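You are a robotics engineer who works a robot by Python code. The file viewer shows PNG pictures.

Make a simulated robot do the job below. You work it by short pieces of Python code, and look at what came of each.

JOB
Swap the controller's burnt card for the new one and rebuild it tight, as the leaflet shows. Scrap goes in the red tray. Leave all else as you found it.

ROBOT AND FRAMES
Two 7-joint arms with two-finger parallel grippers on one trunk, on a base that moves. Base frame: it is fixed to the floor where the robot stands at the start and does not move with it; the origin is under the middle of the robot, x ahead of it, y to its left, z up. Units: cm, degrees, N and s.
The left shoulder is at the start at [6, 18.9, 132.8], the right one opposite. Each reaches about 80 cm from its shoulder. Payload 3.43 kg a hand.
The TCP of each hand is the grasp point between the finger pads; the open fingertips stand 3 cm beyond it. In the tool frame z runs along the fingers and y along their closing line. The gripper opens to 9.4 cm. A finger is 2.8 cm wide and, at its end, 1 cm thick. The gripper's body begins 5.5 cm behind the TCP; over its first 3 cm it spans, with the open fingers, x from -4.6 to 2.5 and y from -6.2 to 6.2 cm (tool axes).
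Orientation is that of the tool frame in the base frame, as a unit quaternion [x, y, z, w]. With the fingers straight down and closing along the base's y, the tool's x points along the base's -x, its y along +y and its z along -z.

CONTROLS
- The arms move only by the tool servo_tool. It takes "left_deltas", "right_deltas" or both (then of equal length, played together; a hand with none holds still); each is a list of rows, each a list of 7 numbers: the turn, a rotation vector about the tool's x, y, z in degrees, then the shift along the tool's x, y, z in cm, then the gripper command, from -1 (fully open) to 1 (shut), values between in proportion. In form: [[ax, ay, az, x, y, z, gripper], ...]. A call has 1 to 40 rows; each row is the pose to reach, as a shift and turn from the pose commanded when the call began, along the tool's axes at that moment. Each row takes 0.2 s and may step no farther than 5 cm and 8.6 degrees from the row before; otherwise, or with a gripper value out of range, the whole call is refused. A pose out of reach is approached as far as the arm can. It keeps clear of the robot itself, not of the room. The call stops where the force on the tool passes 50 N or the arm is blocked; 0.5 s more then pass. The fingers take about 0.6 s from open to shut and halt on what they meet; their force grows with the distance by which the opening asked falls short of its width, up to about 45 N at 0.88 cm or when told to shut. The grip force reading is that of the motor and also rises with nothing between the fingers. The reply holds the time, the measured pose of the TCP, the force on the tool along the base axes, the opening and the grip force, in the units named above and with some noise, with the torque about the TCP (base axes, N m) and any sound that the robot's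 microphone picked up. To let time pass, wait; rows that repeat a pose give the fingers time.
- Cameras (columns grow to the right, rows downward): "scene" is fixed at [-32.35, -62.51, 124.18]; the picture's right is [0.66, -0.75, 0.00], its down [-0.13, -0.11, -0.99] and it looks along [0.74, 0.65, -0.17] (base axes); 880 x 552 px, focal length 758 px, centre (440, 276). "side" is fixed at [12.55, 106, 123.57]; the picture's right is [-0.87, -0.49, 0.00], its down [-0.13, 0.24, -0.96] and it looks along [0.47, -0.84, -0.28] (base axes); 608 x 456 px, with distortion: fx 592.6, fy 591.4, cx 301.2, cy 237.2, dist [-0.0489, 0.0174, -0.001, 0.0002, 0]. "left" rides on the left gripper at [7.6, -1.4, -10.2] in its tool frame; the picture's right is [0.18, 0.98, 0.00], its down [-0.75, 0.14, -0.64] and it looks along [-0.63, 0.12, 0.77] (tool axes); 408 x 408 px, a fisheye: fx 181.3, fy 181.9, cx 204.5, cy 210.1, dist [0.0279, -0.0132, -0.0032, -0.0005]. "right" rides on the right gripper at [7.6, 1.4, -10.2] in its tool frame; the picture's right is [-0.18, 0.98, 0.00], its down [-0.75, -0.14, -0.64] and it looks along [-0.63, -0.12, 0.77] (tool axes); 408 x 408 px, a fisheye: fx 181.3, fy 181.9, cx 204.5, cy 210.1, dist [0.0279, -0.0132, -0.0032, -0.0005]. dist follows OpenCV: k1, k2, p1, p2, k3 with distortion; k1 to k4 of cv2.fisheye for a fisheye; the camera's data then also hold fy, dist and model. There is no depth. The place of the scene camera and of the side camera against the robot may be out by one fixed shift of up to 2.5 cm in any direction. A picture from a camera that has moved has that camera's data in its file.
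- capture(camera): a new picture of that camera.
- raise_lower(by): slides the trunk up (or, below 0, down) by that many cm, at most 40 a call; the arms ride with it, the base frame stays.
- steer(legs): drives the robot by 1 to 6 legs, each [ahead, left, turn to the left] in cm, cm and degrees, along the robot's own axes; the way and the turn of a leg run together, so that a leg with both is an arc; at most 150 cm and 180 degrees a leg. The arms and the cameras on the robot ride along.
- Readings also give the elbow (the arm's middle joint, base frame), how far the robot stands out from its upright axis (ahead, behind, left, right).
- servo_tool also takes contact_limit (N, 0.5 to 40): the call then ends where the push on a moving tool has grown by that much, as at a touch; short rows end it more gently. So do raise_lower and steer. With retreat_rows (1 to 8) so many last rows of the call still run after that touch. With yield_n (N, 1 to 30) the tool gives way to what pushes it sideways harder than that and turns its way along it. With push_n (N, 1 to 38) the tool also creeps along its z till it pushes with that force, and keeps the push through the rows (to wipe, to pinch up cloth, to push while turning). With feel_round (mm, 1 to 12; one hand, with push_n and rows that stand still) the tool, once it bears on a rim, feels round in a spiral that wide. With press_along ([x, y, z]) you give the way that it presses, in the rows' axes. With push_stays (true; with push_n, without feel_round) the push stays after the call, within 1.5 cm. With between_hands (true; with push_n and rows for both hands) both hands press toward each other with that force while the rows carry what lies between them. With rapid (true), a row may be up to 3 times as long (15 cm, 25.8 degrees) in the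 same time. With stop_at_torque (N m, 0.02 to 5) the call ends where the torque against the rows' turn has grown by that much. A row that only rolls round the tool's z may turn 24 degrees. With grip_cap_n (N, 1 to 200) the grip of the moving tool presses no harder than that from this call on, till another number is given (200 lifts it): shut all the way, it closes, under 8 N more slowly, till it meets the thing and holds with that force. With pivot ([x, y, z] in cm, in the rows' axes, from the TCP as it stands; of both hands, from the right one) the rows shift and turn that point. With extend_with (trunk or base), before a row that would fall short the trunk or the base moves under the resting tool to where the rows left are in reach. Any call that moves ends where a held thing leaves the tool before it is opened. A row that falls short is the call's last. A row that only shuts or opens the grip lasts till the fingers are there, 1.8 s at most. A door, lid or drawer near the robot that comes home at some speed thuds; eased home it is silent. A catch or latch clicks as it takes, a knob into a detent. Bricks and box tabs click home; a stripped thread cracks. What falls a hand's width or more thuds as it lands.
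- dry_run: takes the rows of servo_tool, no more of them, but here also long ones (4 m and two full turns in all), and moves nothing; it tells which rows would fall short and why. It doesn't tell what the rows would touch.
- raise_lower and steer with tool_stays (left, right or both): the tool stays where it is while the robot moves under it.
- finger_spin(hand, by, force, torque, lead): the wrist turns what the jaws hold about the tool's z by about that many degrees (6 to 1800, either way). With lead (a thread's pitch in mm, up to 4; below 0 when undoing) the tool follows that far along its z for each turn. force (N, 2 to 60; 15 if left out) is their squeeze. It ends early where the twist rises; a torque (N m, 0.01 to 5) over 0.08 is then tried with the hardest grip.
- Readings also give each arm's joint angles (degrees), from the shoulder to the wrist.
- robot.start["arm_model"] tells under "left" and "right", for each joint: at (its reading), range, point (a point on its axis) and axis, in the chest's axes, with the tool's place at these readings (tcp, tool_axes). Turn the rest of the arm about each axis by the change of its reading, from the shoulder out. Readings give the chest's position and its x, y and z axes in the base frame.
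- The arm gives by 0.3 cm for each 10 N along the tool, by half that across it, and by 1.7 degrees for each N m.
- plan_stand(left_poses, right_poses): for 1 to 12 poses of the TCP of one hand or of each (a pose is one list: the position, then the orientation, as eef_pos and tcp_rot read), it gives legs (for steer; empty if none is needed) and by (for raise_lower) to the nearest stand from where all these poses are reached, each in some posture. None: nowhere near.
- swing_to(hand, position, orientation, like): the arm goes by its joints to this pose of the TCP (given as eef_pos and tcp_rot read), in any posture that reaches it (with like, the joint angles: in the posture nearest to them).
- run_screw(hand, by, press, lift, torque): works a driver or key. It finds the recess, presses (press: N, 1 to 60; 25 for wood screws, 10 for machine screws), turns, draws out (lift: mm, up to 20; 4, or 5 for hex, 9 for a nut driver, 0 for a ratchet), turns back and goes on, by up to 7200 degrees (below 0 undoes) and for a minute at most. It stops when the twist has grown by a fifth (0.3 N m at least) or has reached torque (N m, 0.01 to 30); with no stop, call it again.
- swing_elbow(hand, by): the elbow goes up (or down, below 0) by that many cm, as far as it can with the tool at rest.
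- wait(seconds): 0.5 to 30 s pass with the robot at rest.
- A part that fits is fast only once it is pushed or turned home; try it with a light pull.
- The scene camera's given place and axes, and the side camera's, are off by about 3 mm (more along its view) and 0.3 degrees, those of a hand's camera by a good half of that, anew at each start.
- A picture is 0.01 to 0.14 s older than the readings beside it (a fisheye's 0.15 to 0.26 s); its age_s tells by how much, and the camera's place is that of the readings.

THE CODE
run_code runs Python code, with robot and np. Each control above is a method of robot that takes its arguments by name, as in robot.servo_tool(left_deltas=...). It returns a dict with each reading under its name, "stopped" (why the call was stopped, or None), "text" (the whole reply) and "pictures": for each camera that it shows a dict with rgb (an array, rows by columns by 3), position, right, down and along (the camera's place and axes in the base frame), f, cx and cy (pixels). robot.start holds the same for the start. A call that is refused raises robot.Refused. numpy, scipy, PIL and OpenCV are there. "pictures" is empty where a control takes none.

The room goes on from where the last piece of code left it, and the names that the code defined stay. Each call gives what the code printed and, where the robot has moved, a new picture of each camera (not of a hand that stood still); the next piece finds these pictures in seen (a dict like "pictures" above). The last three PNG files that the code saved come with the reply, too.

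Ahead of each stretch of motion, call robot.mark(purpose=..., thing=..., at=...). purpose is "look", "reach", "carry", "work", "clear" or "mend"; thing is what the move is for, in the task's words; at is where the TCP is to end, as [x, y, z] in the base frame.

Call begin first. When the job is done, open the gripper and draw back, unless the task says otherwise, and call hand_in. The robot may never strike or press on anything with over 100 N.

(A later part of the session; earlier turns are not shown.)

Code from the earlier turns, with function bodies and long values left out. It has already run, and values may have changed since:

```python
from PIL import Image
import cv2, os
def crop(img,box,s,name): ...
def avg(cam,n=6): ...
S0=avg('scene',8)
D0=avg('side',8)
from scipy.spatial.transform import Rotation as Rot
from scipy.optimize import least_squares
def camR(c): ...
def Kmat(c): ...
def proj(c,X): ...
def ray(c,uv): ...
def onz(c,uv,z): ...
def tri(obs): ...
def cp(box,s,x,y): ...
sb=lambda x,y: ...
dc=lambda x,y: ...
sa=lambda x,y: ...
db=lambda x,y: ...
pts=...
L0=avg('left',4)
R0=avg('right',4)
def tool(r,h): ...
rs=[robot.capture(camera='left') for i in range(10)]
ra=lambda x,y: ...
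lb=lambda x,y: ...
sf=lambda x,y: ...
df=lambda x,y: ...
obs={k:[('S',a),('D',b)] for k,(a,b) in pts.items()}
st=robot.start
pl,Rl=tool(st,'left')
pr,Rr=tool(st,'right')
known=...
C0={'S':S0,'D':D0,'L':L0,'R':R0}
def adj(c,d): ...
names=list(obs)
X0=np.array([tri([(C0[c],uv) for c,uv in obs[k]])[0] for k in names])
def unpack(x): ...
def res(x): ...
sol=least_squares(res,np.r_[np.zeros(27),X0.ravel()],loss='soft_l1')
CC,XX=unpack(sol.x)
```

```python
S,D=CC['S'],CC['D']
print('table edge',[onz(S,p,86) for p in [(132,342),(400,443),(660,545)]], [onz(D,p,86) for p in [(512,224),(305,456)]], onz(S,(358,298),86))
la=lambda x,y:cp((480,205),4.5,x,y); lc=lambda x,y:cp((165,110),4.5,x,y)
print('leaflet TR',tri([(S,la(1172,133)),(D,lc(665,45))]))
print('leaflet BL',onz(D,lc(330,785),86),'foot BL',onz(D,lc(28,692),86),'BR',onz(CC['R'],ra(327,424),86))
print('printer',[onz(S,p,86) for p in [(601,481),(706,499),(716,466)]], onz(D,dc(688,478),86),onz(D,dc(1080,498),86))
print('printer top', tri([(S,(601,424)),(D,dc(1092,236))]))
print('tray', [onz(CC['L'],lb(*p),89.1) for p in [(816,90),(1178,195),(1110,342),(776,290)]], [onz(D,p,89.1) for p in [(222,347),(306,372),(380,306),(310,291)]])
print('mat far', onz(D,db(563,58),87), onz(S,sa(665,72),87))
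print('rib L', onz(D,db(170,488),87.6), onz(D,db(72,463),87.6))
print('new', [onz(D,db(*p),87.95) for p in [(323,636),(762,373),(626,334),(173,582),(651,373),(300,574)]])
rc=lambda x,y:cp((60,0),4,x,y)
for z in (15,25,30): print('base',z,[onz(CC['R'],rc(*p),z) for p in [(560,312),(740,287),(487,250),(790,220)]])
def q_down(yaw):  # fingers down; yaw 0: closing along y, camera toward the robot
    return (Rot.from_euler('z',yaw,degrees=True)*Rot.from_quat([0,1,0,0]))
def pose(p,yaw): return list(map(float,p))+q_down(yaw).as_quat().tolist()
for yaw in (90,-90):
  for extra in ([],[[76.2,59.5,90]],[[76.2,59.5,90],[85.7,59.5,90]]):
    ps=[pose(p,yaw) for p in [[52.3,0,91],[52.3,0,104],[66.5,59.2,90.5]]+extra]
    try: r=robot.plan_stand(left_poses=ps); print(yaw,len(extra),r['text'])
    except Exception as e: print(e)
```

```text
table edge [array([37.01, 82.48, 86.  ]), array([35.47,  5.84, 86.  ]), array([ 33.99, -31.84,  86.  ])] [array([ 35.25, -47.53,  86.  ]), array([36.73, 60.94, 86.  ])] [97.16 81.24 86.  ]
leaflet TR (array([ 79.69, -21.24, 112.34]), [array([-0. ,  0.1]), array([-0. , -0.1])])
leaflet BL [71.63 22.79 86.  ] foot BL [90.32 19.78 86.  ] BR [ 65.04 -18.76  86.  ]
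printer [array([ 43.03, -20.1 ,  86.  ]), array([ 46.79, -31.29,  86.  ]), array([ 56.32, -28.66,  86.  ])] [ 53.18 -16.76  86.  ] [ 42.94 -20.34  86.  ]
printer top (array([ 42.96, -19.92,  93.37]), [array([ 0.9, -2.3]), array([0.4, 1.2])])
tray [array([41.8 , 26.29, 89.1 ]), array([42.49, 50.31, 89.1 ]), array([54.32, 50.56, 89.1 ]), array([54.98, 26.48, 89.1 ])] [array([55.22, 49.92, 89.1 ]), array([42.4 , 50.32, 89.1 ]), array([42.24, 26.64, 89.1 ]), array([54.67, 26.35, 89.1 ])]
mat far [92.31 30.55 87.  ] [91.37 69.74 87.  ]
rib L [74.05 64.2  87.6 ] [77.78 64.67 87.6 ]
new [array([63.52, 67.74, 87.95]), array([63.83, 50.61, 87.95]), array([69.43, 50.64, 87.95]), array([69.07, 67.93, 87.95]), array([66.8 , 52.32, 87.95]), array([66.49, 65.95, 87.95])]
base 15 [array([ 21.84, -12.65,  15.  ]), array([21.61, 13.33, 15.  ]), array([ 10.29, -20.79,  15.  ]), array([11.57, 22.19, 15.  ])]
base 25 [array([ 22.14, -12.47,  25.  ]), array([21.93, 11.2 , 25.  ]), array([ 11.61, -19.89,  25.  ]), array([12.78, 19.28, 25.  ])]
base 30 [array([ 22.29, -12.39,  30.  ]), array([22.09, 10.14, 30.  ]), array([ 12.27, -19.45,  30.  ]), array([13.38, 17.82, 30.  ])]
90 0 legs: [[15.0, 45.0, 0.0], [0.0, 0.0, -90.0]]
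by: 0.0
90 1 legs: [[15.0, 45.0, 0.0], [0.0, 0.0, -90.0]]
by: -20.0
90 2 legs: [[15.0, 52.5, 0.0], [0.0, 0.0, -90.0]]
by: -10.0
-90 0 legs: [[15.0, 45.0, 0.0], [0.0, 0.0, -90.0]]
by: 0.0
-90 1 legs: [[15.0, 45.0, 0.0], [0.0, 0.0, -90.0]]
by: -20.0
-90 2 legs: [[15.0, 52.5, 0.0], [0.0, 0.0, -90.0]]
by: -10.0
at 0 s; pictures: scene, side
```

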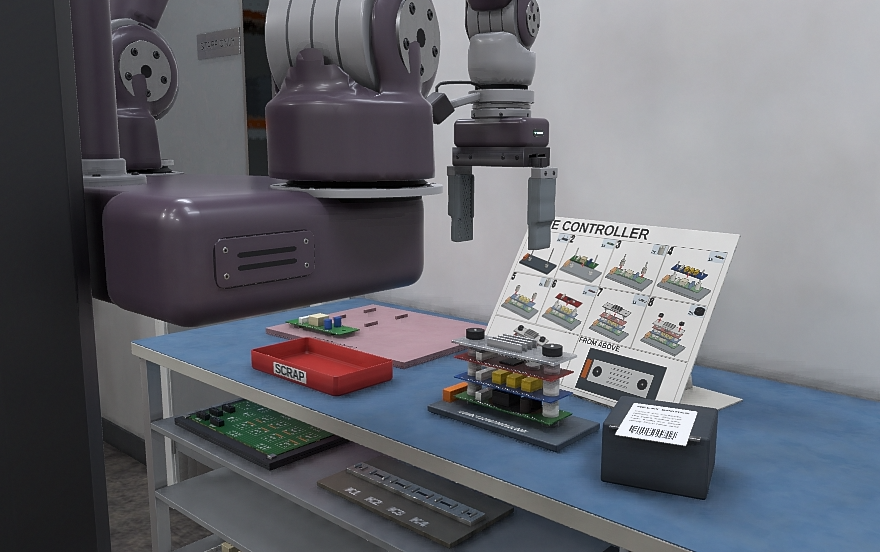

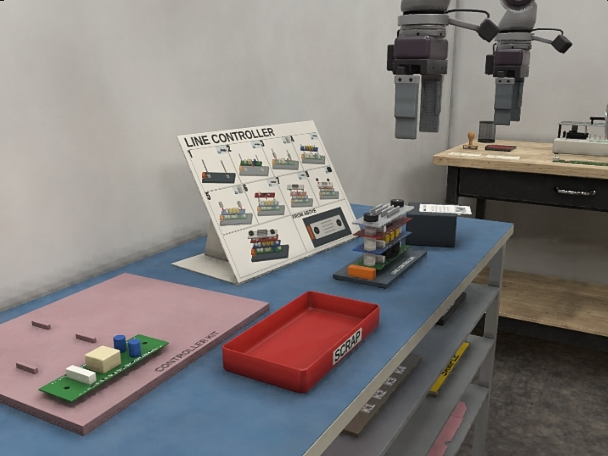

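```python
allp=[[52.2,-6.8,92],[52.2,-6.8,104],[52.3,0,91],[66.5,59.2,90.5],[76.2,59.5,90.5],[85.7,59.5,90.5],[49,38,90],[50,18,90]]
for sub in (allp,[p for p in allp if p[0]<80],[p for p in allp if p[0]<70]):
    try: r=robot.plan_stand(left_poses=[pose(p,-90) for p in sub]); print(len(sub),r['text'])
    except Exception as e: print(e)
# planar reach check
am=st['arm_model']['left']; Pj=np.array(am['point']); q0=np.array(am['at'])
def fk(q,h='left'):
    am=st['arm_model'][h]; Pj=np.array(am['point']); A=np.array(am['axis']); q0=np.array(am['at'])
    R=np.eye(3); t=np.zeros(3); out=[]
    for i in range(7):
        out.append(R@Pj[i]+t)
        Ri=Rot.from_rotvec(np.radians(q[i]-q0[i])*A[i]/np.linalg.norm(A[i])).as_matrix()
        t=t+R@(Pj[i]-Ri@Pj[i]); R=R@Ri
    return R@np.array(am['tcp'])+t, R@np.array(am['tool_axes']).T, np.array(out)
def ik(p,yaw,base,zc,qi=None):
    Rb=Rot.from_euler('z',base[2],degrees=True).as_matrix()
    pc=Rb.T@(np.array(p)-[base[0],base[1],zc]); Rc=Rb.T@q_down(yaw).as_matrix()
    rg=np.array(am['range'])
    def f(q):
        a,R,_=fk(q); return np.r_[a-pc,np.degrees(Rot.from_matrix(R@Rc.T).as_rotvec()),0.002*(q-q0)]
    s=least_squares(f,q0 if qi is None else qi,bounds=(rg[:,0],rg[:,1]))
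    return s.x,np.linalg.norm(s.fun[:6])
for zc in (132.9,122.9):
  for p in allp: print(zc,p,*ik(p,-90,(13.5,50,-90),zc))
print('shelf edge',[onz(CC['R'],rc(*p),z) for p in [(620,402),(900,380),(1100,395)] for z in (10,20)])
print('shoulder bottom', [ (lambda d:S['position']+d*(y-S['position'][1])/d[1])(ray(S,(185,326))) for y in (-24,-27)])
crop(L0['rgb'],(100,0,408,250),3.5,'a.png')
```

```text
8 legs: None
by: None
7 legs: [[15.0, 45.0, 0.0], [0.0, 0.0, -90.0]]
by: -10.0
6 legs: [[7.5, 37.5, 0.0], [0.0, 0.0, -90.0]]
by: -10.0
132.9 [52.2, -6.8, 92] [ 21.29  98.18  -6.78  37.77  -0.01  50.89 -21.28] 0.005803237760014568
132.9 [52.2, -6.8, 104] [ 21.29  74.62  -2.61  56.99  -0.01  51.06 -21.28] 0.0022799755459337067
132.9 [52.3, 0, 91] [ 24.32  81.57   3.98  64.16  -0.02  30.34 -24.3 ] 0.0015593053726036474
132.9 [66.5, 59.2, 90.5] [ 113.78   66.51   17.61   89.12   -0.6     6.74 -113.17] 0.0042808135022879374
132.9 [76.2, 59.5, 90.5] [ 109.29   78.7     6.57   69.17   -0.16   25.54 -109.14] 0.002044405541161303
132.9 [85.7, 59.5, 90.5] [ 106.05  106.64  -12.23   30.36   -0.08   55.   -106.  ] 0.5418979196078995
132.9 [49, 38, 90] [ 69.75  54.01  46.99 107.84   0.12 -28.81 -69.85] 0.0018594737132786533
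132.9 [50, 18, 90] [ 34.03  61.85  25.59  96.65   0.28  -4.03 -34.31] 0.0015406169868879514
122.9 [52.2, -6.8, 92] [ 21.29  77.57  -2.73  55.18  -0.01  50.04 -21.28] 0.0024373344080913266
122.9 [52.2, -6.8, 104] [ 21.29  65.26 -12.27  71.33  -0.01  55.   -21.28] 1.2841510911035705
122.9 [52.3, 0, 91] [ 24.32  64.58   5.48  75.93  -0.02  34.07 -24.3 ] 0.0010404945356949481
122.9 [66.5, 59.2, 90.5] [ 113.76   48.72   17.76  100.51   -0.3    12.99 -113.46] 0.0026942537749707132
122.9 [76.2, 59.5, 90.5] [ 109.28   61.71    7.8    80.81   -0.14   29.67 -109.15] 0.0017279353056995157
122.9 [85.7, 59.5, 90.5] [ 106.04   82.67   -4.36   49.37   -0.09   52.3  -105.98] 0.0033357609768467434
122.9 [49, 38, 90] [ 69.72  30.88  45.54 124.95   0.16 -21.33 -69.85] 0.0018353019833021792
122.9 [50, 18, 90] [ 34.02  43.4   24.19 109.89  -0.52   2.57 -33.5 ] 0.0024346514208427174
shelf edge [array([37.37, -6.45, 10.  ]), array([36.34, -6.81, 20.  ]), array([37.75, 38.91, 10.  ]), array([36.68, 34.71, 20.  ]), array([38.91, 79.59, 10.  ]), array([37.75, 71.94, 20.  ])]
shoulder bottom [array([-11.76, -24.  , 115.5 ]), array([-13.47, -27.  , 116.3 ])]
at 0 s; pictures: scene, side, a.png
```

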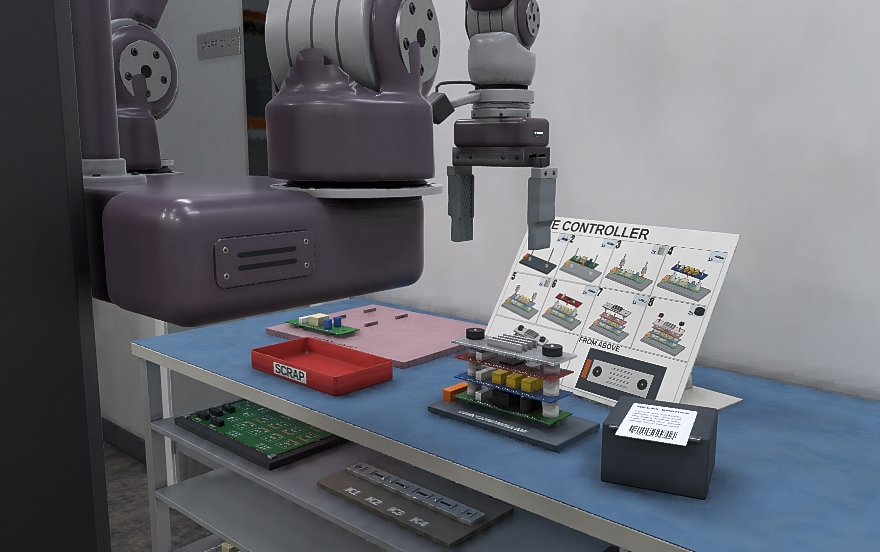

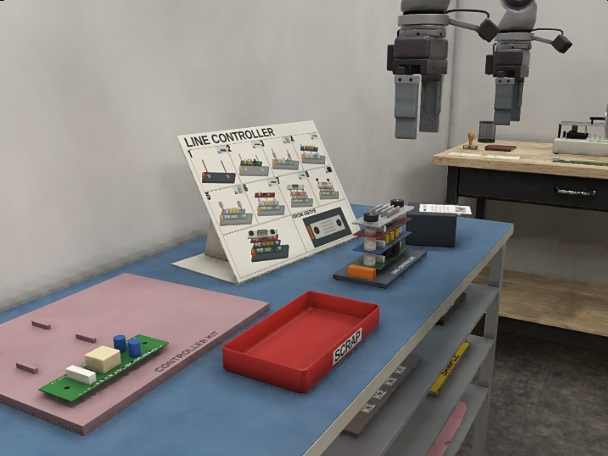

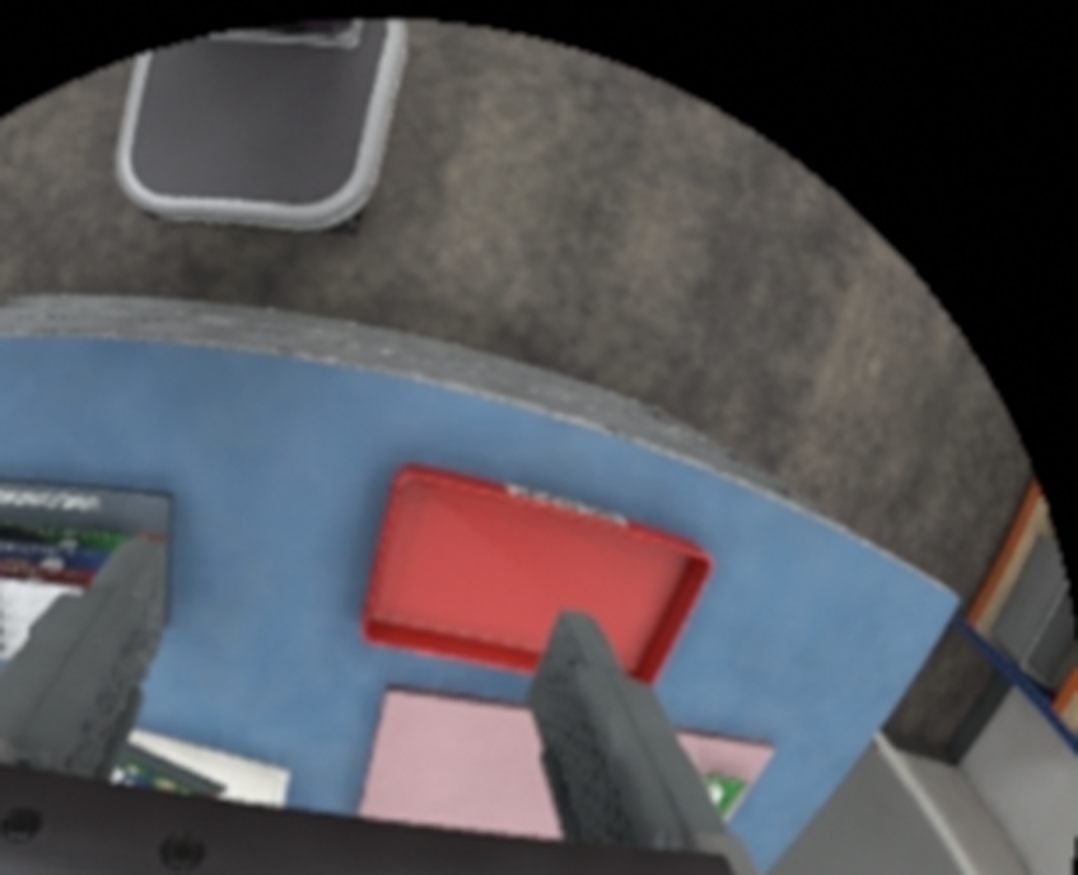

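```python
def onx(c,uv,x):
    d=ray(c,uv); return c['position']+d*(x-c['position'][0])/d[0]
print('fin L',tri([(S,sb(434,166)),(D,dc(543,213))]),'fin R',tri([(S,sb(640,208)),(D,dc(637,171))]))
print('fin bottom',onz(S,sb(436,212),96.9),onz(S,sb(640,256),96.9))
print('fins from L', [onz(CC['L'],lb(*p),97.9) for p in [(268,237),(358,243),(277,291),(364,299)]], [onz(CC['R'],ra(*p),97.9) for p in [(586,329),(588,391)]])
def circ(c,r,z,n=40):
    a=np.linspace(0,2*np.pi,n); return np.c_[c[0]+r*np.cos(a),c[1]+r*np.sin(a),np.full(n,z)]
def rect(c,hx,hy,z,yaw=0):
    R=Rot.from_euler('z',yaw,degrees=True).as_matrix()
    P=np.array([[-hx,-hy,0],[hx,-hy,0],[hx,hy,0],[-hx,hy,0],[-hx,-hy,0]])@R.T+[c[0],c[1],z]
    return np.vstack([np.linspace(P[i],P[i+1],12) for i in range(4)])
def show(c,box,s,name,lines=(),dots=(),gam=1.0,img=None):
    im=(c['rgb'] if img is None else img)[box[1]:box[3],box[0]:box[2]]
    if gam!=1: im=(255*(im/255.)**gam).astype(np.uint8)
    im=cv2.resize(im,None,fx=s,fy=s,interpolation=cv2.INTER_CUBIC).copy()
    f=lambda uv:np.round(((uv-np.array(box[:2])+.5)*s-.5)*16).astype(np.int32)
    cols=[(255,255,0),(255,0,255),(0,255,255),(255,80,0)]
    for i,l in enumerate(lines): cv2.polylines(im,[f(proj(c,l))],False,cols[i%4],1,cv2.LINE_AA,4)
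    for d in dots: cv2.circle(im,tuple(map(int,f(proj(c,d))[0])),32,(255,0,0),-1,cv2.LINE_AA,4)
    Image.fromarray(im).save(name)
rodL=np.array([52.42,6.79]); rodR=np.array([52.19,-6.82]); ctr=(rodL+rodR)/2; yawC=-1.0
ls=[]
for r_ in (rodL,rodR): ls+=[circ(r_,1.4,96.95),circ(r_,1.4,98.15),circ(r_,1.1,91.55),circ(r_,1.1,88.55)]
ls+=[rect(ctr,2.8,8.6,z,yawC) for z in (88.5,91.5,94.5)]+[rect(ctr,2.8,9.05,96.92,yawC)]
show(S,(440,315,590,440),8,'a.png',ls)
show(D,(340,190,425,280),11,'b.png',ls)
for zc in (132.9,129,126):
  for p in ([52.2,-6.8,92],[52.2,-6.8,104],[84.8,57,90.3],[84.8,57,95],[49.5,37,89.5]): print(zc,p,*ik(p,-90,(13.5,48.5,-90),zc))
```

```text
fin L (array([50.51,  3.04, 98.18]), [array([ 0.1, -0.3]), array([0.1, 0.2])]) fin R (array([50.37, -3.  , 98.13]), [array([-0.2,  0.6]), array([-0.1, -0.4])])
fin bottom [50.85  3.24 96.9 ] [50.92 -2.67 96.9 ]
fins from L [array([50.3 , -2.64, 97.9 ]), array([50.14,  3.39, 97.9 ]), array([53.86, -2.83, 97.9 ]), array([53.68,  3.22, 97.9 ])] [array([49.96, -3.17, 97.9 ]), array([54.01, -3.  , 97.9 ])]
132.9 [52.2, -6.8, 92] [ 21.88  92.15  -3.55  46.85  -0.01  44.61 -21.87] 0.0034138935288321034
132.9 [52.2, -6.8, 104] [ 21.88  70.81  -0.65  62.71  -0.01  47.19 -21.87] 0.0017955609850127728
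132.9 [84.8, 57, 90.3] [ 105.3   101.97   -7.7    34.44   -0.09   51.28 -105.24] 0.007433519822997386
132.9 [84.8, 57, 95] [ 105.3    89.22   -4.11   46.97   -0.09   47.9  -105.23] 0.003626160762678376
132.9 [49.5, 37, 89.5] [ 71.79  55.31  46.24 106.93   0.12 -28.45 -71.89] 0.0018757246499227634
129 [52.2, -6.8, 92] [ 21.88  83.9   -1.77  53.86  -0.01  44.07 -21.87] 0.0024959795388246725
129 [52.2, -6.8, 104] [ 21.87  65.84  -0.96  65.07  -0.01  50.1  -21.87] 0.0016717072755280749
129 [84.8, 57, 90.3] [ 105.3    91.01   -4.52   45.39   -0.09   48.1  -105.23] 0.003892746455688063
129 [84.8, 57, 95] [ 105.29   81.66   -2.77   53.08   -0.09   48.02 -105.23] 0.0028562730150908035
129 [49.5, 37, 89.5] [ 71.78  46.07  47.14 113.42   0.13 -26.59 -71.88] 0.0018714486233096144
126 [52.2, -6.8, 92] [ 21.88  78.55  -1.03  57.85  -0.01  44.69 -21.87] 0.002132628804147999
126 [52.2, -6.8, 104] [ 21.87  62.52  -1.46  66.15  -0.01  52.86 -21.87] 0.001631032215203649
126 [84.8, 57, 90.3] [ 105.29   84.76   -3.23   50.69   -0.09   47.77 -105.23] 0.0031161586047852336
126 [84.8, 57, 95] [ 105.29   76.76   -2.3    56.47   -0.09   49.06 -105.22] 0.0025535648505607047
126 [49.5, 37, 89.5] [ 71.77  39.13  46.77 118.53   0.14 -24.4  -71.89] 0.0018644259711490623
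at 0 s; pictures: a.png, b.png
```

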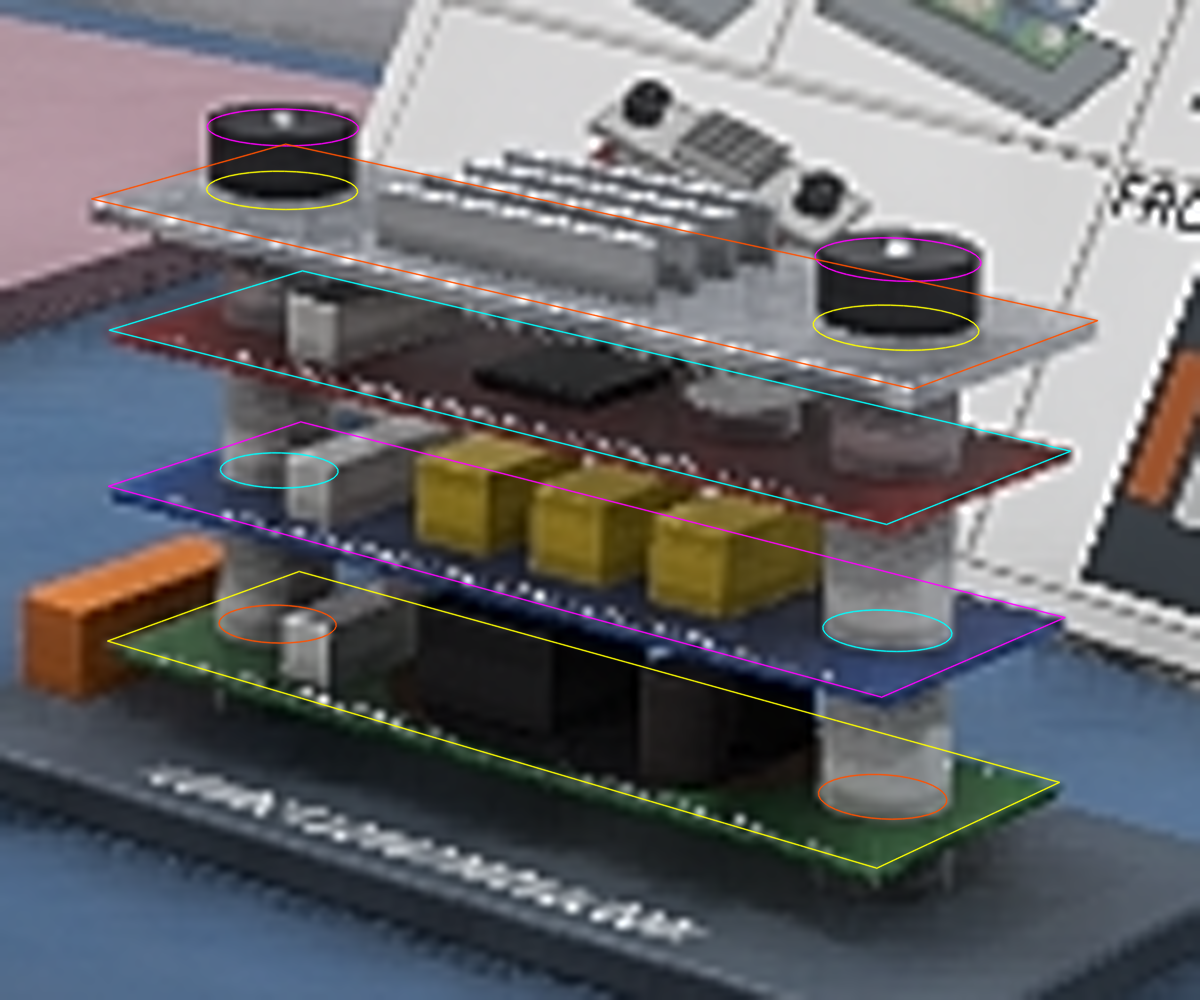

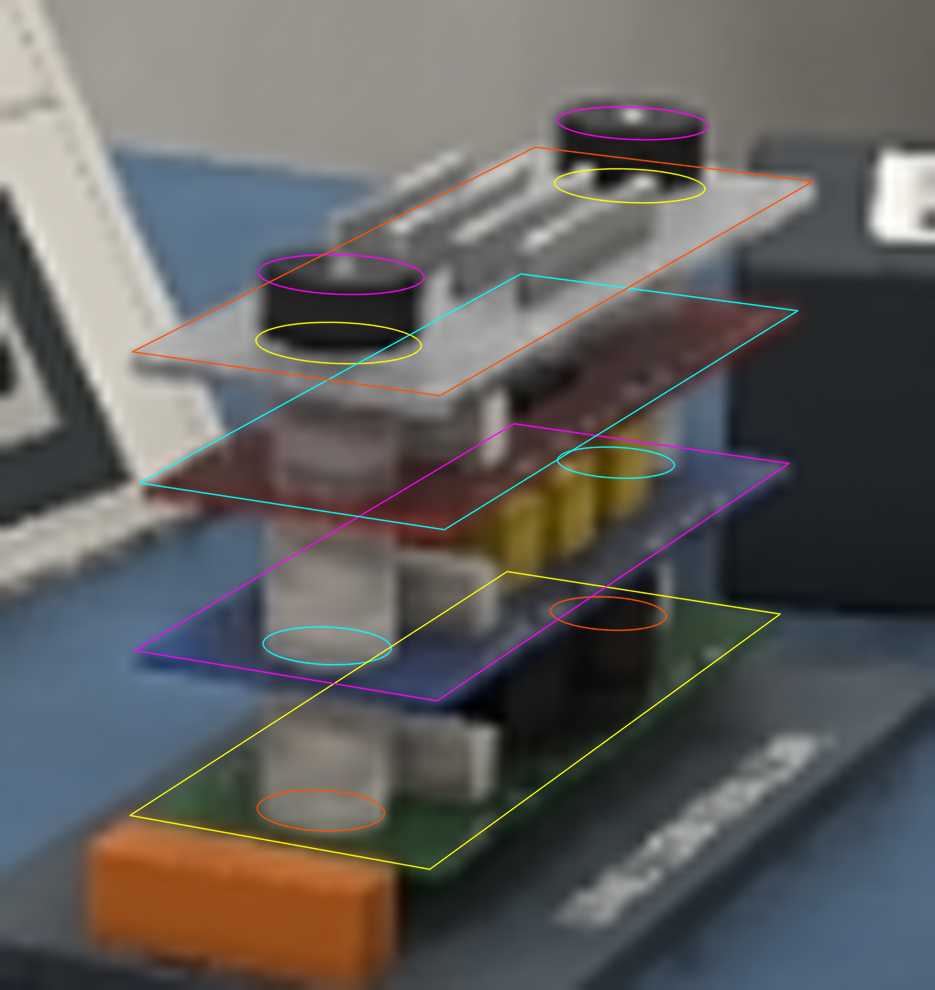

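```python
H='left'
G={'p':pl.copy(),'R':Rot.from_matrix(Rl),'w':9.4,'last':st}
LOG=[]
def gcmd(w): return float(np.clip(1-2*w/9.4,-1,1))
def meas(r): return np.array(r[H+'_eef_pos'],float), Rot.from_quat(r[H+'_tcp_rot'])
def yaw_of(R):
    x=R.as_matrix()[:,0]; return np.degrees(np.arctan2(-x[1],-x[0]))
def tilt_of(R):
    z=R.as_matrix()[:,2]; return np.degrees(z[:2])
def rep(r):
    p,R=meas(r); G['last']=r; LOG.append(r)
    print('t %.1f'%r['clock'],'stop:',r['stopped'],'| p',p,'yaw %.2f'%yaw_of(R),'tilt',tilt_of(R),'| cmd',G['p'],'%.2f'%yaw_of(G['R']),'| F',r[H+'_ft_force'],'M',r[H+'_moment'],'w',r[H+'_grip_width'],'gf',r[H+'_finger_force'],'chest z',r['chest position'][2])
    ex=[l for l in r['text'].split('\n') if not any(l.startswith(k) for k in ('clock','left_','right_','trunk travel','robot x','stands out','chest'))]
    if ex: print('   ',ex)
def sync(r=None):
    G['p'],G['R']=meas(r or G['last'])
def to_rows(poses):
    p0,R0_=G['p'],G['R']; rows=[]
    for p,R,w in poses:
        rows.append([float(v) for v in np.r_[np.degrees((R0_.inv()*R).as_rotvec()),R0_.inv().apply(np.array(p)-p0),gcmd(w)]])
    return rows
def play(poses,**kw):
    r=None
    for i in range(0,len(poses),40):
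        ch=poses[i:i+40]
        r=robot.servo_tool(**{H+'_deltas':to_rows(ch)},**kw)
        G['last']=r; G['w']=ch[-1][2]
        if r['stopped'] or kw.get('push_n') or kw.get('yield_n'): sync(r); rep(r); return r
        G['p'],G['R']=np.array(ch[-1][0],float),ch[-1][1]
    rep(r); return r
def plan(wps,R1=None,w1=None,vmax=4.2,acc=1.3,rad=4.0,v0=None,v1=None,wspan=(0.1,0.8),rspan=(0.0,0.9)):
    """smooth path from the commanded pose through corner points wps; speeds in cm per row"""
    P=[G['p']]+[np.array(w,float) for w in wps]; pts_=[P[0]]
    rads=rad if hasattr(rad,'__len__') else [rad]*len(P)
    for i in range(1,len(P)-1):
        a,b,c=P[i-1],P[i],P[i+1]; la_,lb_=np.linalg.norm(b-a),np.linalg.norm(c-b)
        ra_=min(rads[i-1],la_*(0.95 if i==1 else 0.5)); rb=min(rads[i-1],lb_*(0.95 if i==len(P)-2 else 0.5))
        s=b+(a-b)/la_*ra_; e=b+(c-b)/lb_*rb
        for t in np.linspace(0,1,15): pts_.append((1-t)**2*s+2*t*(1-t)*b+t*t*e)
    pts_.append(P[-1]); pts_=np.array(pts_)
    d=np.r_[0,np.cumsum(np.linalg.norm(np.diff(pts_,axis=0),axis=1)+1e-9)]; Ltot=d[-1]
    R1=G['R'] if R1 is None else R1; w1=G['w'] if w1 is None else w1
    rv=(G['R'].inv()*R1).as_rotvec(); ang=np.degrees(np.linalg.norm(rv))
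    s=np.linspace(0,Ltot,400)
    v=np.minimum(vmax,np.minimum(np.sqrt(2*acc*s+0.15**2),np.sqrt(2*acc*(Ltot-s)+0.15**2)))
    if v0: v=np.minimum(v,np.where(s<v0[0],v0[1],np.sqrt(v0[1]**2+2*acc*np.maximum(s-v0[0],0))))
    if v1: v=np.minimum(v,np.where(Ltot-s<v1[0],v1[1],np.sqrt(v1[1]**2+2*acc*np.maximum(Ltot-s-v1[0],0))))
    t=np.r_[0,np.cumsum(np.diff(s)/((v[1:]+v[:-1])/2))]
    n=max(2,int(np.ceil(t[-1])),int(np.ceil(1.5*ang/8.0/(rspan[1]-rspan[0]))))
    out=[]
    sm=lambda u,a:(lambda x:x*x*(3-2*x))(np.clip((u-a[0])/(a[1]-a[0]),0,1))
    for k in range(1,n+1):
        u=k/n; sk=np.interp(u*t[-1],t,s)
        p=np.array([np.interp(sk,d,pts_[:,j]) for j in range(3)])
        out.append((p,G['R']*Rot.from_rotvec(rv*sm(u,rspan)),G['w']+(w1-G['w'])*sm(u,wspan)))
    return out
def dry(poses):
    r=robot.dry_run(**{H+'_deltas':to_rows(poses[:40])}); print(r['text']); return r
def hand(n=3):
    return avg(H,n)
tgt=[rodL[0],rodL[1],103.0]
ps=plan([[rodL[0],rodL[1],109],tgt],q_down(-45),4.6,rad=5)
print(len(ps)); dry(ps)
robot.mark(purpose='reach',thing='left thumb nut',at=[rodL[0],rodL[1],100.3])
r=play(ps)
print(r['text'])
```

```text
10
every row is in reach
t 3.0 stop: None | p [ 52.38   6.78 103.06] yaw -44.92 tilt [0.15 0.06] | cmd [ 52.42   6.79 103.  ] -45.00 | F [0.1, 0.7, 0.1] M [-0.02, -0.01, -0.01] w 4.61 gf 0.1 chest z 132.88
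    ["left joints allow a turn about the tool's z of: [140.0, -200.0]"]
clock: 3.0
left_eef_pos: [52.38, 6.78, 103.06]
left_tcp_rot: [0.382, 0.924, 0.001, 0.001]
left_ft_force: [0.1, 0.7, 0.1]
left_moment: [-0.02, -0.01, -0.01]
left_grip_width: 4.61
left_finger_force: 0.1
left_joint angles: [-14.8, 58.4, 8.7, 78.4, -0.3, 34.3, -29.8]
left_elbow: [34.49, 11.04, 144.25]
right_eef_pos: [32.69, -12.13, 117.73]
right_tcp_rot: [0.0, 1.0, 0.0, -0.001]
right_ft_force: [-0.1, 0.5, 0.6]
right_moment: [-0.04, -0.01, -0.02]
right_grip_width: 9.4
right_finger_force: 0.0
right_joint angles: [-14.2, 7.3, 20.1, 126.3, 0.0, 26.3, 14.2]
right_elbow: [17.9, -15.89, 161.01]
left joints allow a turn about the tool's z of: [140.0, -200.0]
trunk travel left (down, up): [-90.0, 9.0]
robot x, y, heading: [-0.39, -0.37, -0.1]
stands out: [57.5, 23.0, 26.9, 26.9]
chest position: [0.2, -0.02, 132.88]
chest axes: [[1.0, 0.0, -0.0018], [0.0, 1.0, 0.0002], [0.0018, -0.0002, 1.0]]
at 3 s; pictures: scene, left, side
```

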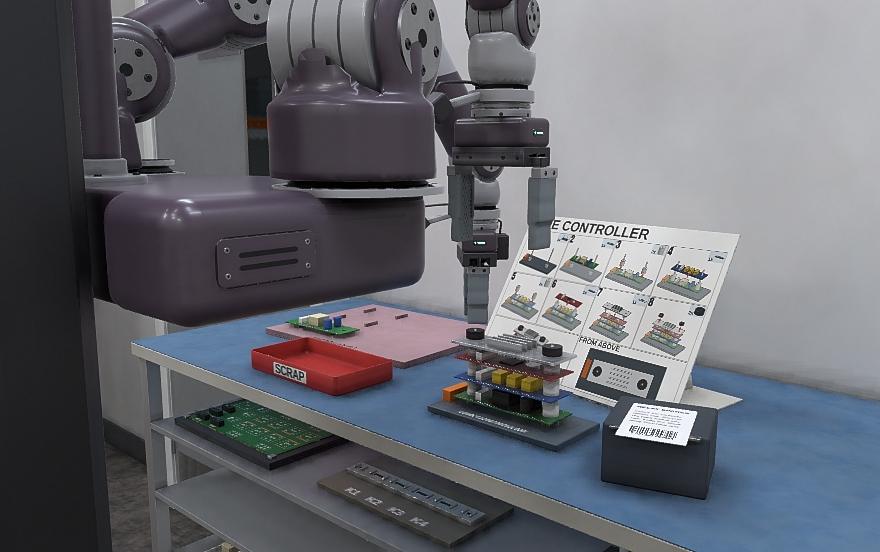

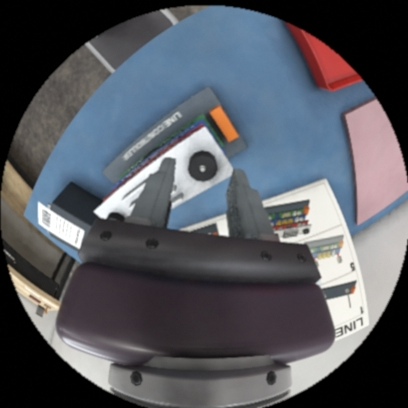

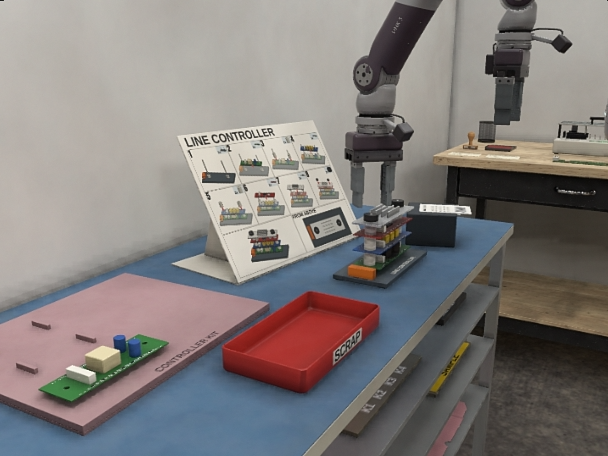

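```python
def fixed(cam,n=3):
    q=avg(cam,n); c=dict(CC['S' if cam=='scene' else 'D']); c['rgb']=q['rgb']; return c
def fing(p,R,w,z=3):
    out=[]
    for sg in (-1,1):
        P=np.array([[-1.4,sg*w/2,z],[1.4,sg*w/2,z],[1.4,sg*(w/2+1),z],[-1.4,sg*(w/2+1),z],[-1.4,sg*w/2,z]])
        P=np.vstack([np.linspace(P[i],P[i+1],6) for i in range(4)])
        out.append(p+R.apply(P))
    return out
h1=hand(); s1=fixed('scene'); d1=fixed('side'); p,R=meas(r)
print('cam in tool',R.inv().apply(h1['position']-p), R.inv().apply(camR(h1)))
print('start',Rl.T@(L0['position']-pl), camR(L0)@Rl)
ls=fing(p,R,4.61)+[circ(rodL,1.4,98.25),rect(ctr,2.8,9.05,96.92,yawC)]
show(h1,(130,100,280,220),8,'a.png',ls,[[*rodL,98.35]])
show(s1,(440,285,520,365),11,'b.png',ls)
show(d1,(340,170,420,240),12,'c.png',ls)
V=[(h1,r)]
```

```text
cam in tool [  7.78  -1.61 -10.29] [[ 0.19  0.98 -0.  ]
 [-0.75  0.14 -0.64]
 [-0.63  0.12  0.77]]
start [  7.81  -1.59 -10.29] [[ 0.18  0.98  0.  ]
 [-0.75  0.14 -0.64]
 [-0.63  0.12  0.77]]
at 3 s; pictures: a.png, b.png, c.png
```

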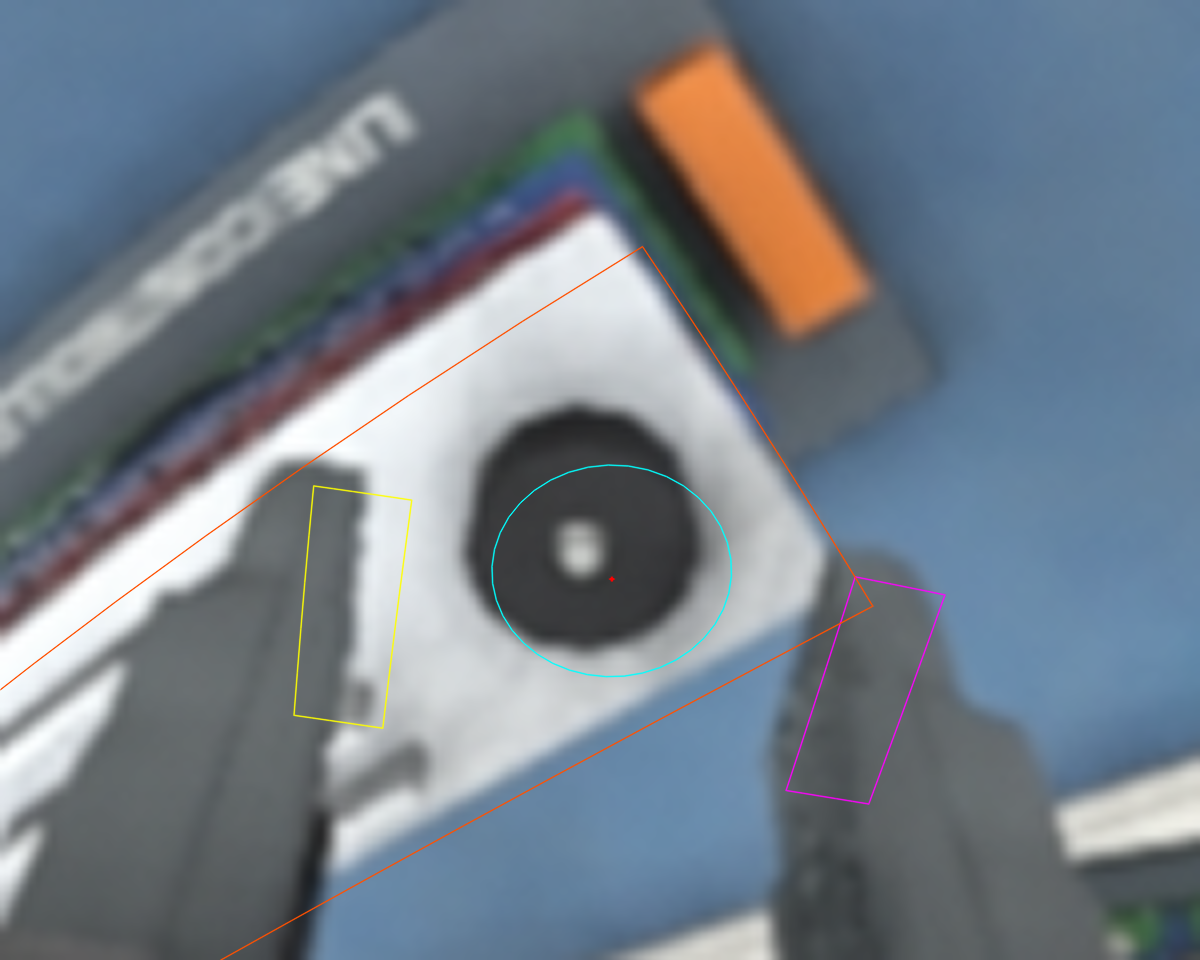

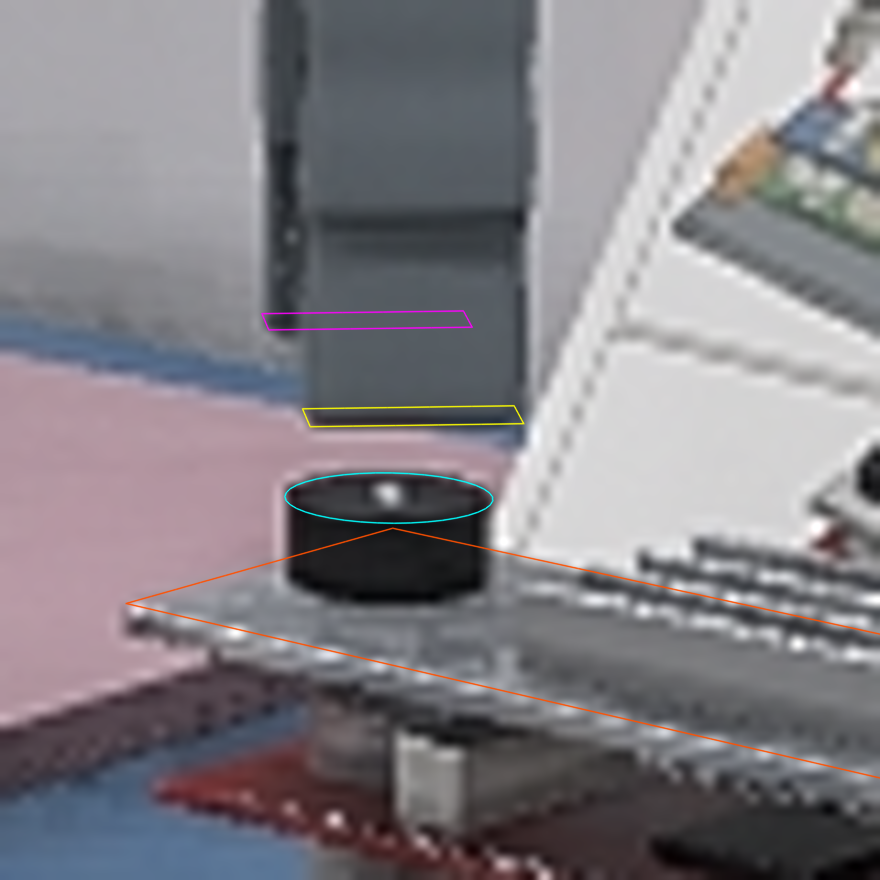

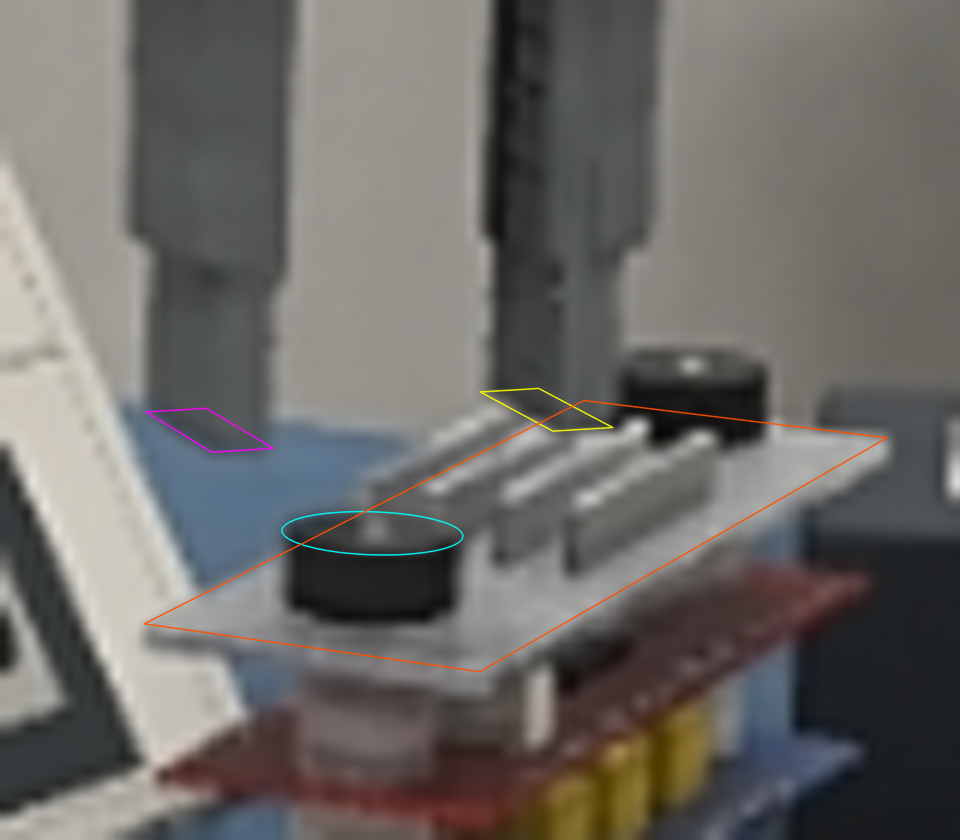

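```python
ps=plan([[rodL[0],rodL[1],100.2]],None,3.8,vmax=1.2)
r=play(ps); h2=hand(); V.append((h2,r))
robot.mark(purpose='work',thing='undo left thumb nut',at=[rodL[0],rodL[1],100.2])
r=play([(G['p'],G['R'],0.0)],grip_cap_n=30)
h3=hand(); V.append((h3,r))
r=play([(G['p'],q_down(-45+a),0.0) for a in (2,4,6)])
s2=fixed('scene'); p,R=meas(r)
show(s2,(420,285,610,455),6,'a.png',[rect(ctr,2.8,9.05,96.92,yawC),rect(ctr,5.3,11.5,86.85,yawC)])
show(h3,(130,100,280,220),8,'b.png')
```

```text
t 4.2 stop: None | p [ 52.31   6.58 100.28] yaw -44.92 tilt [-0.06  0.15] | cmd [ 52.42   6.79 100.2 ] -45.00 | F [-0.4, -0.6, 0.3] M [-0.01, 0.01, 0.01] w 3.76 gf 0.0 chest z 132.88
    ["left joints allow a turn about the tool's z of: [140.0, -200.0]"]
t 5.2 stop: None | p [ 52.33   6.77 100.25] yaw -44.67 tilt [ 0.32 -0.13] | cmd [ 52.42   6.79 100.2 ] -45.00 | F [3.0, 2.3, -0.1] M [0.01, -0.03, -0.06] w 2.67 gf 26.6 chest z 132.75
    ["left joints allow a turn about the tool's z of: [140.0, -200.0]"]
t 6.1 stop: None | p [ 52.32   6.77 100.25] yaw -39.52 tilt [ 0.43 -0.15] | cmd [ 52.42   6.79 100.2 ] -39.00 | F [2.1, 2.1, 0.9] M [0.02, -0.02, -0.05] w 2.67 gf 26.5 chest z 132.75
    ["left joints allow a turn about the tool's z of: [140.0, -190.0]"]
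at 6 s; pictures: scene, left, side, a.png, b.png
```

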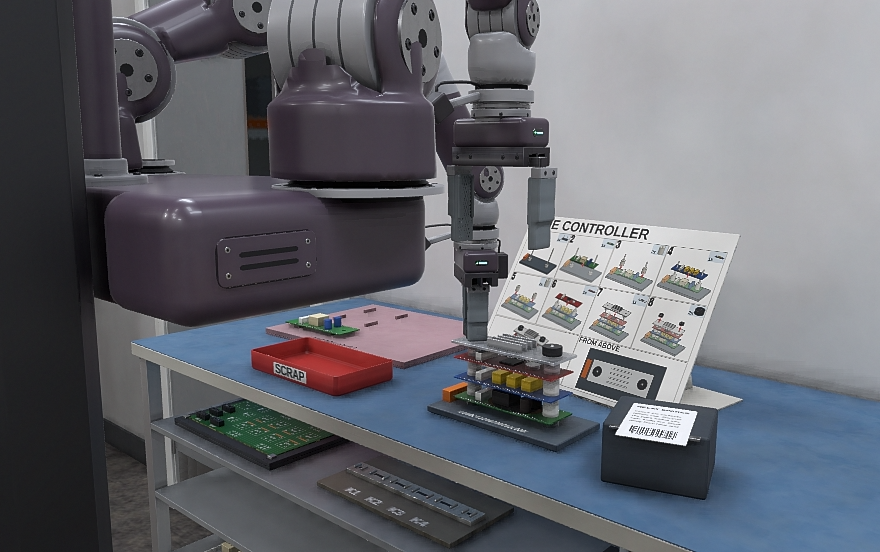

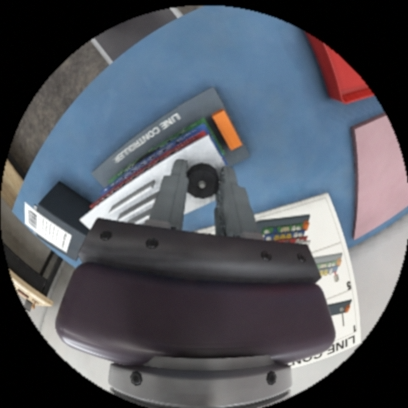

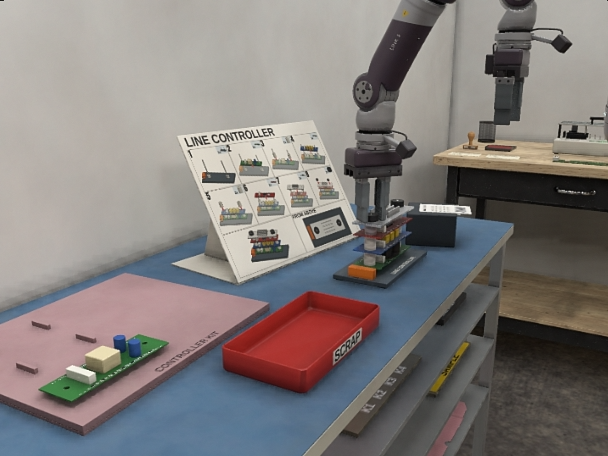

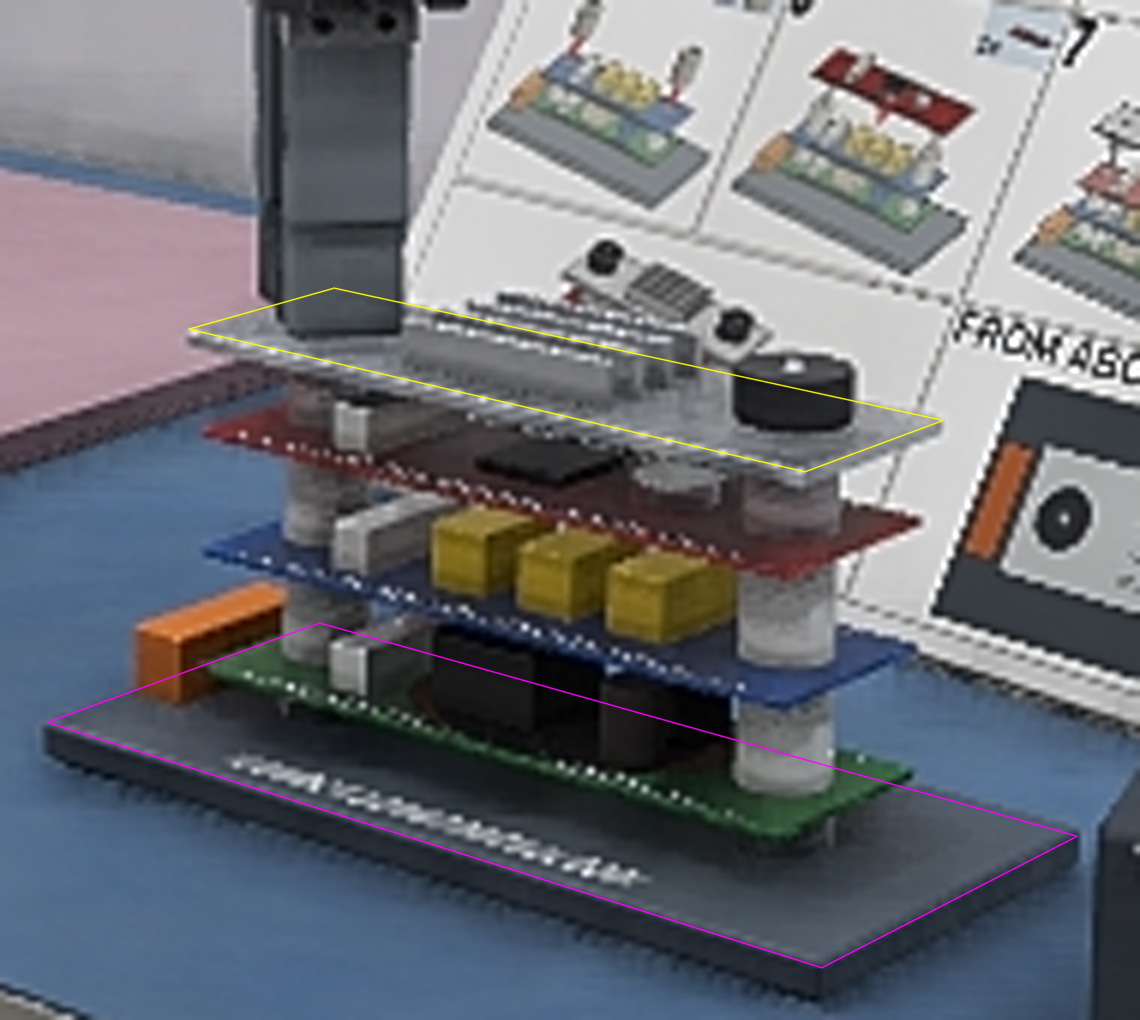

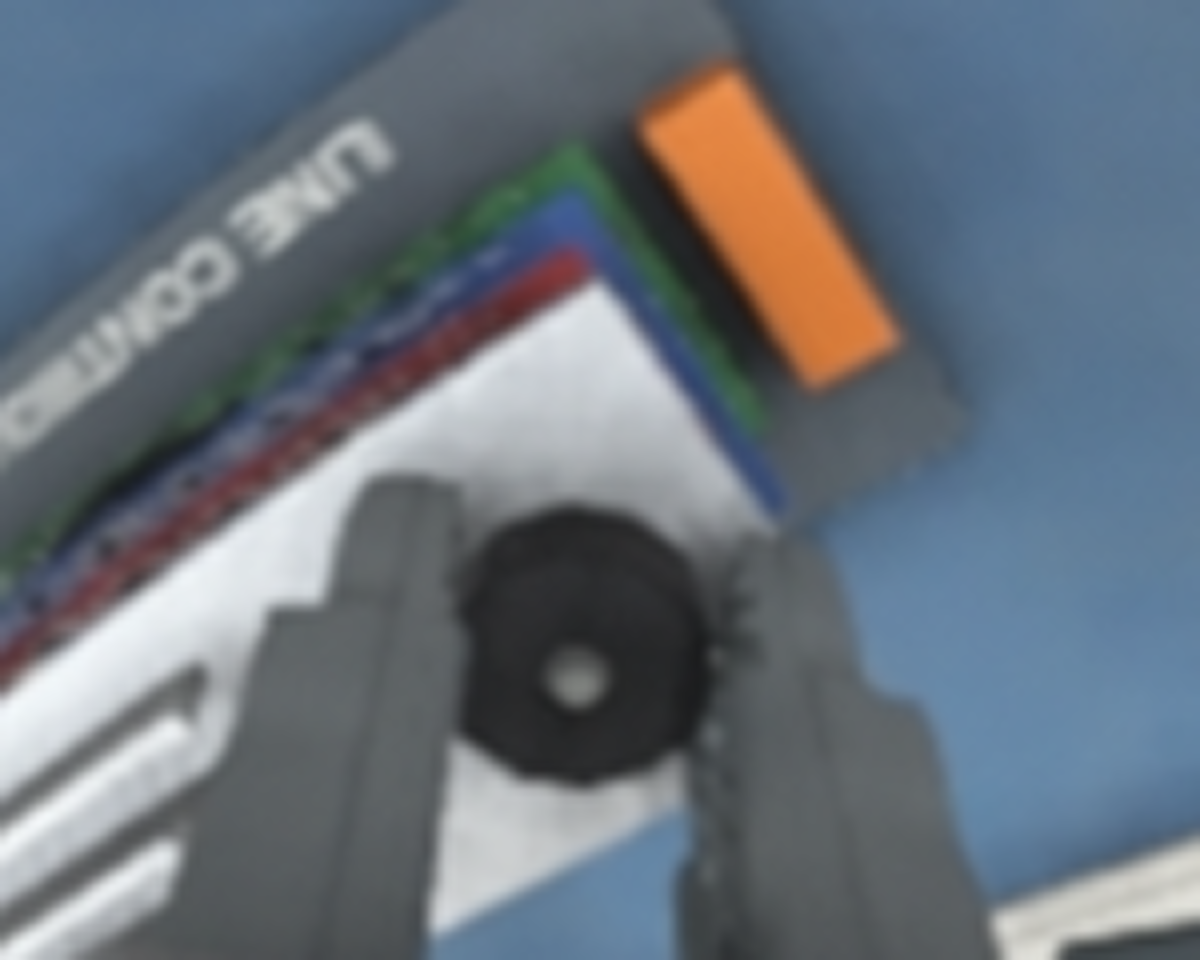

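```python
r=robot.finger_spin(hand='left',by=-360,force=15,lead=-1.0,torque=0.3); sync(r); rep(r)
G['w']=r['left_grip_width']
h4=hand(); V.append((h4,r)); s2=fixed('scene'); d2=fixed('side'); p,R=meas(r)
ls=[circ(rodL,1.4,98.25),circ(rodL,1.4,97.1)]
show(s2,(440,295,520,365),11,'a.png',ls)
show(d2,(340,180,420,240),12,'b.png',ls)
show(h4,(150,130,260,220),10,'c.png')
```

```text
t 38.4 stop: None | p [ 52.41   6.8  100.48] yaw -38.54 tilt [ 0.07 -0.15] | cmd [ 52.41   6.8  100.48] -38.54 | F [-0.2, 0.3, 0.0] M [-0.02, 0.0, 0.03] w 4.22 gf 0.1 chest z 132.69
    ['fingers rolled: -360.0', 'strokes: 4']
at 38 s; pictures: scene, left, side, a.png, b.png, c.png
```

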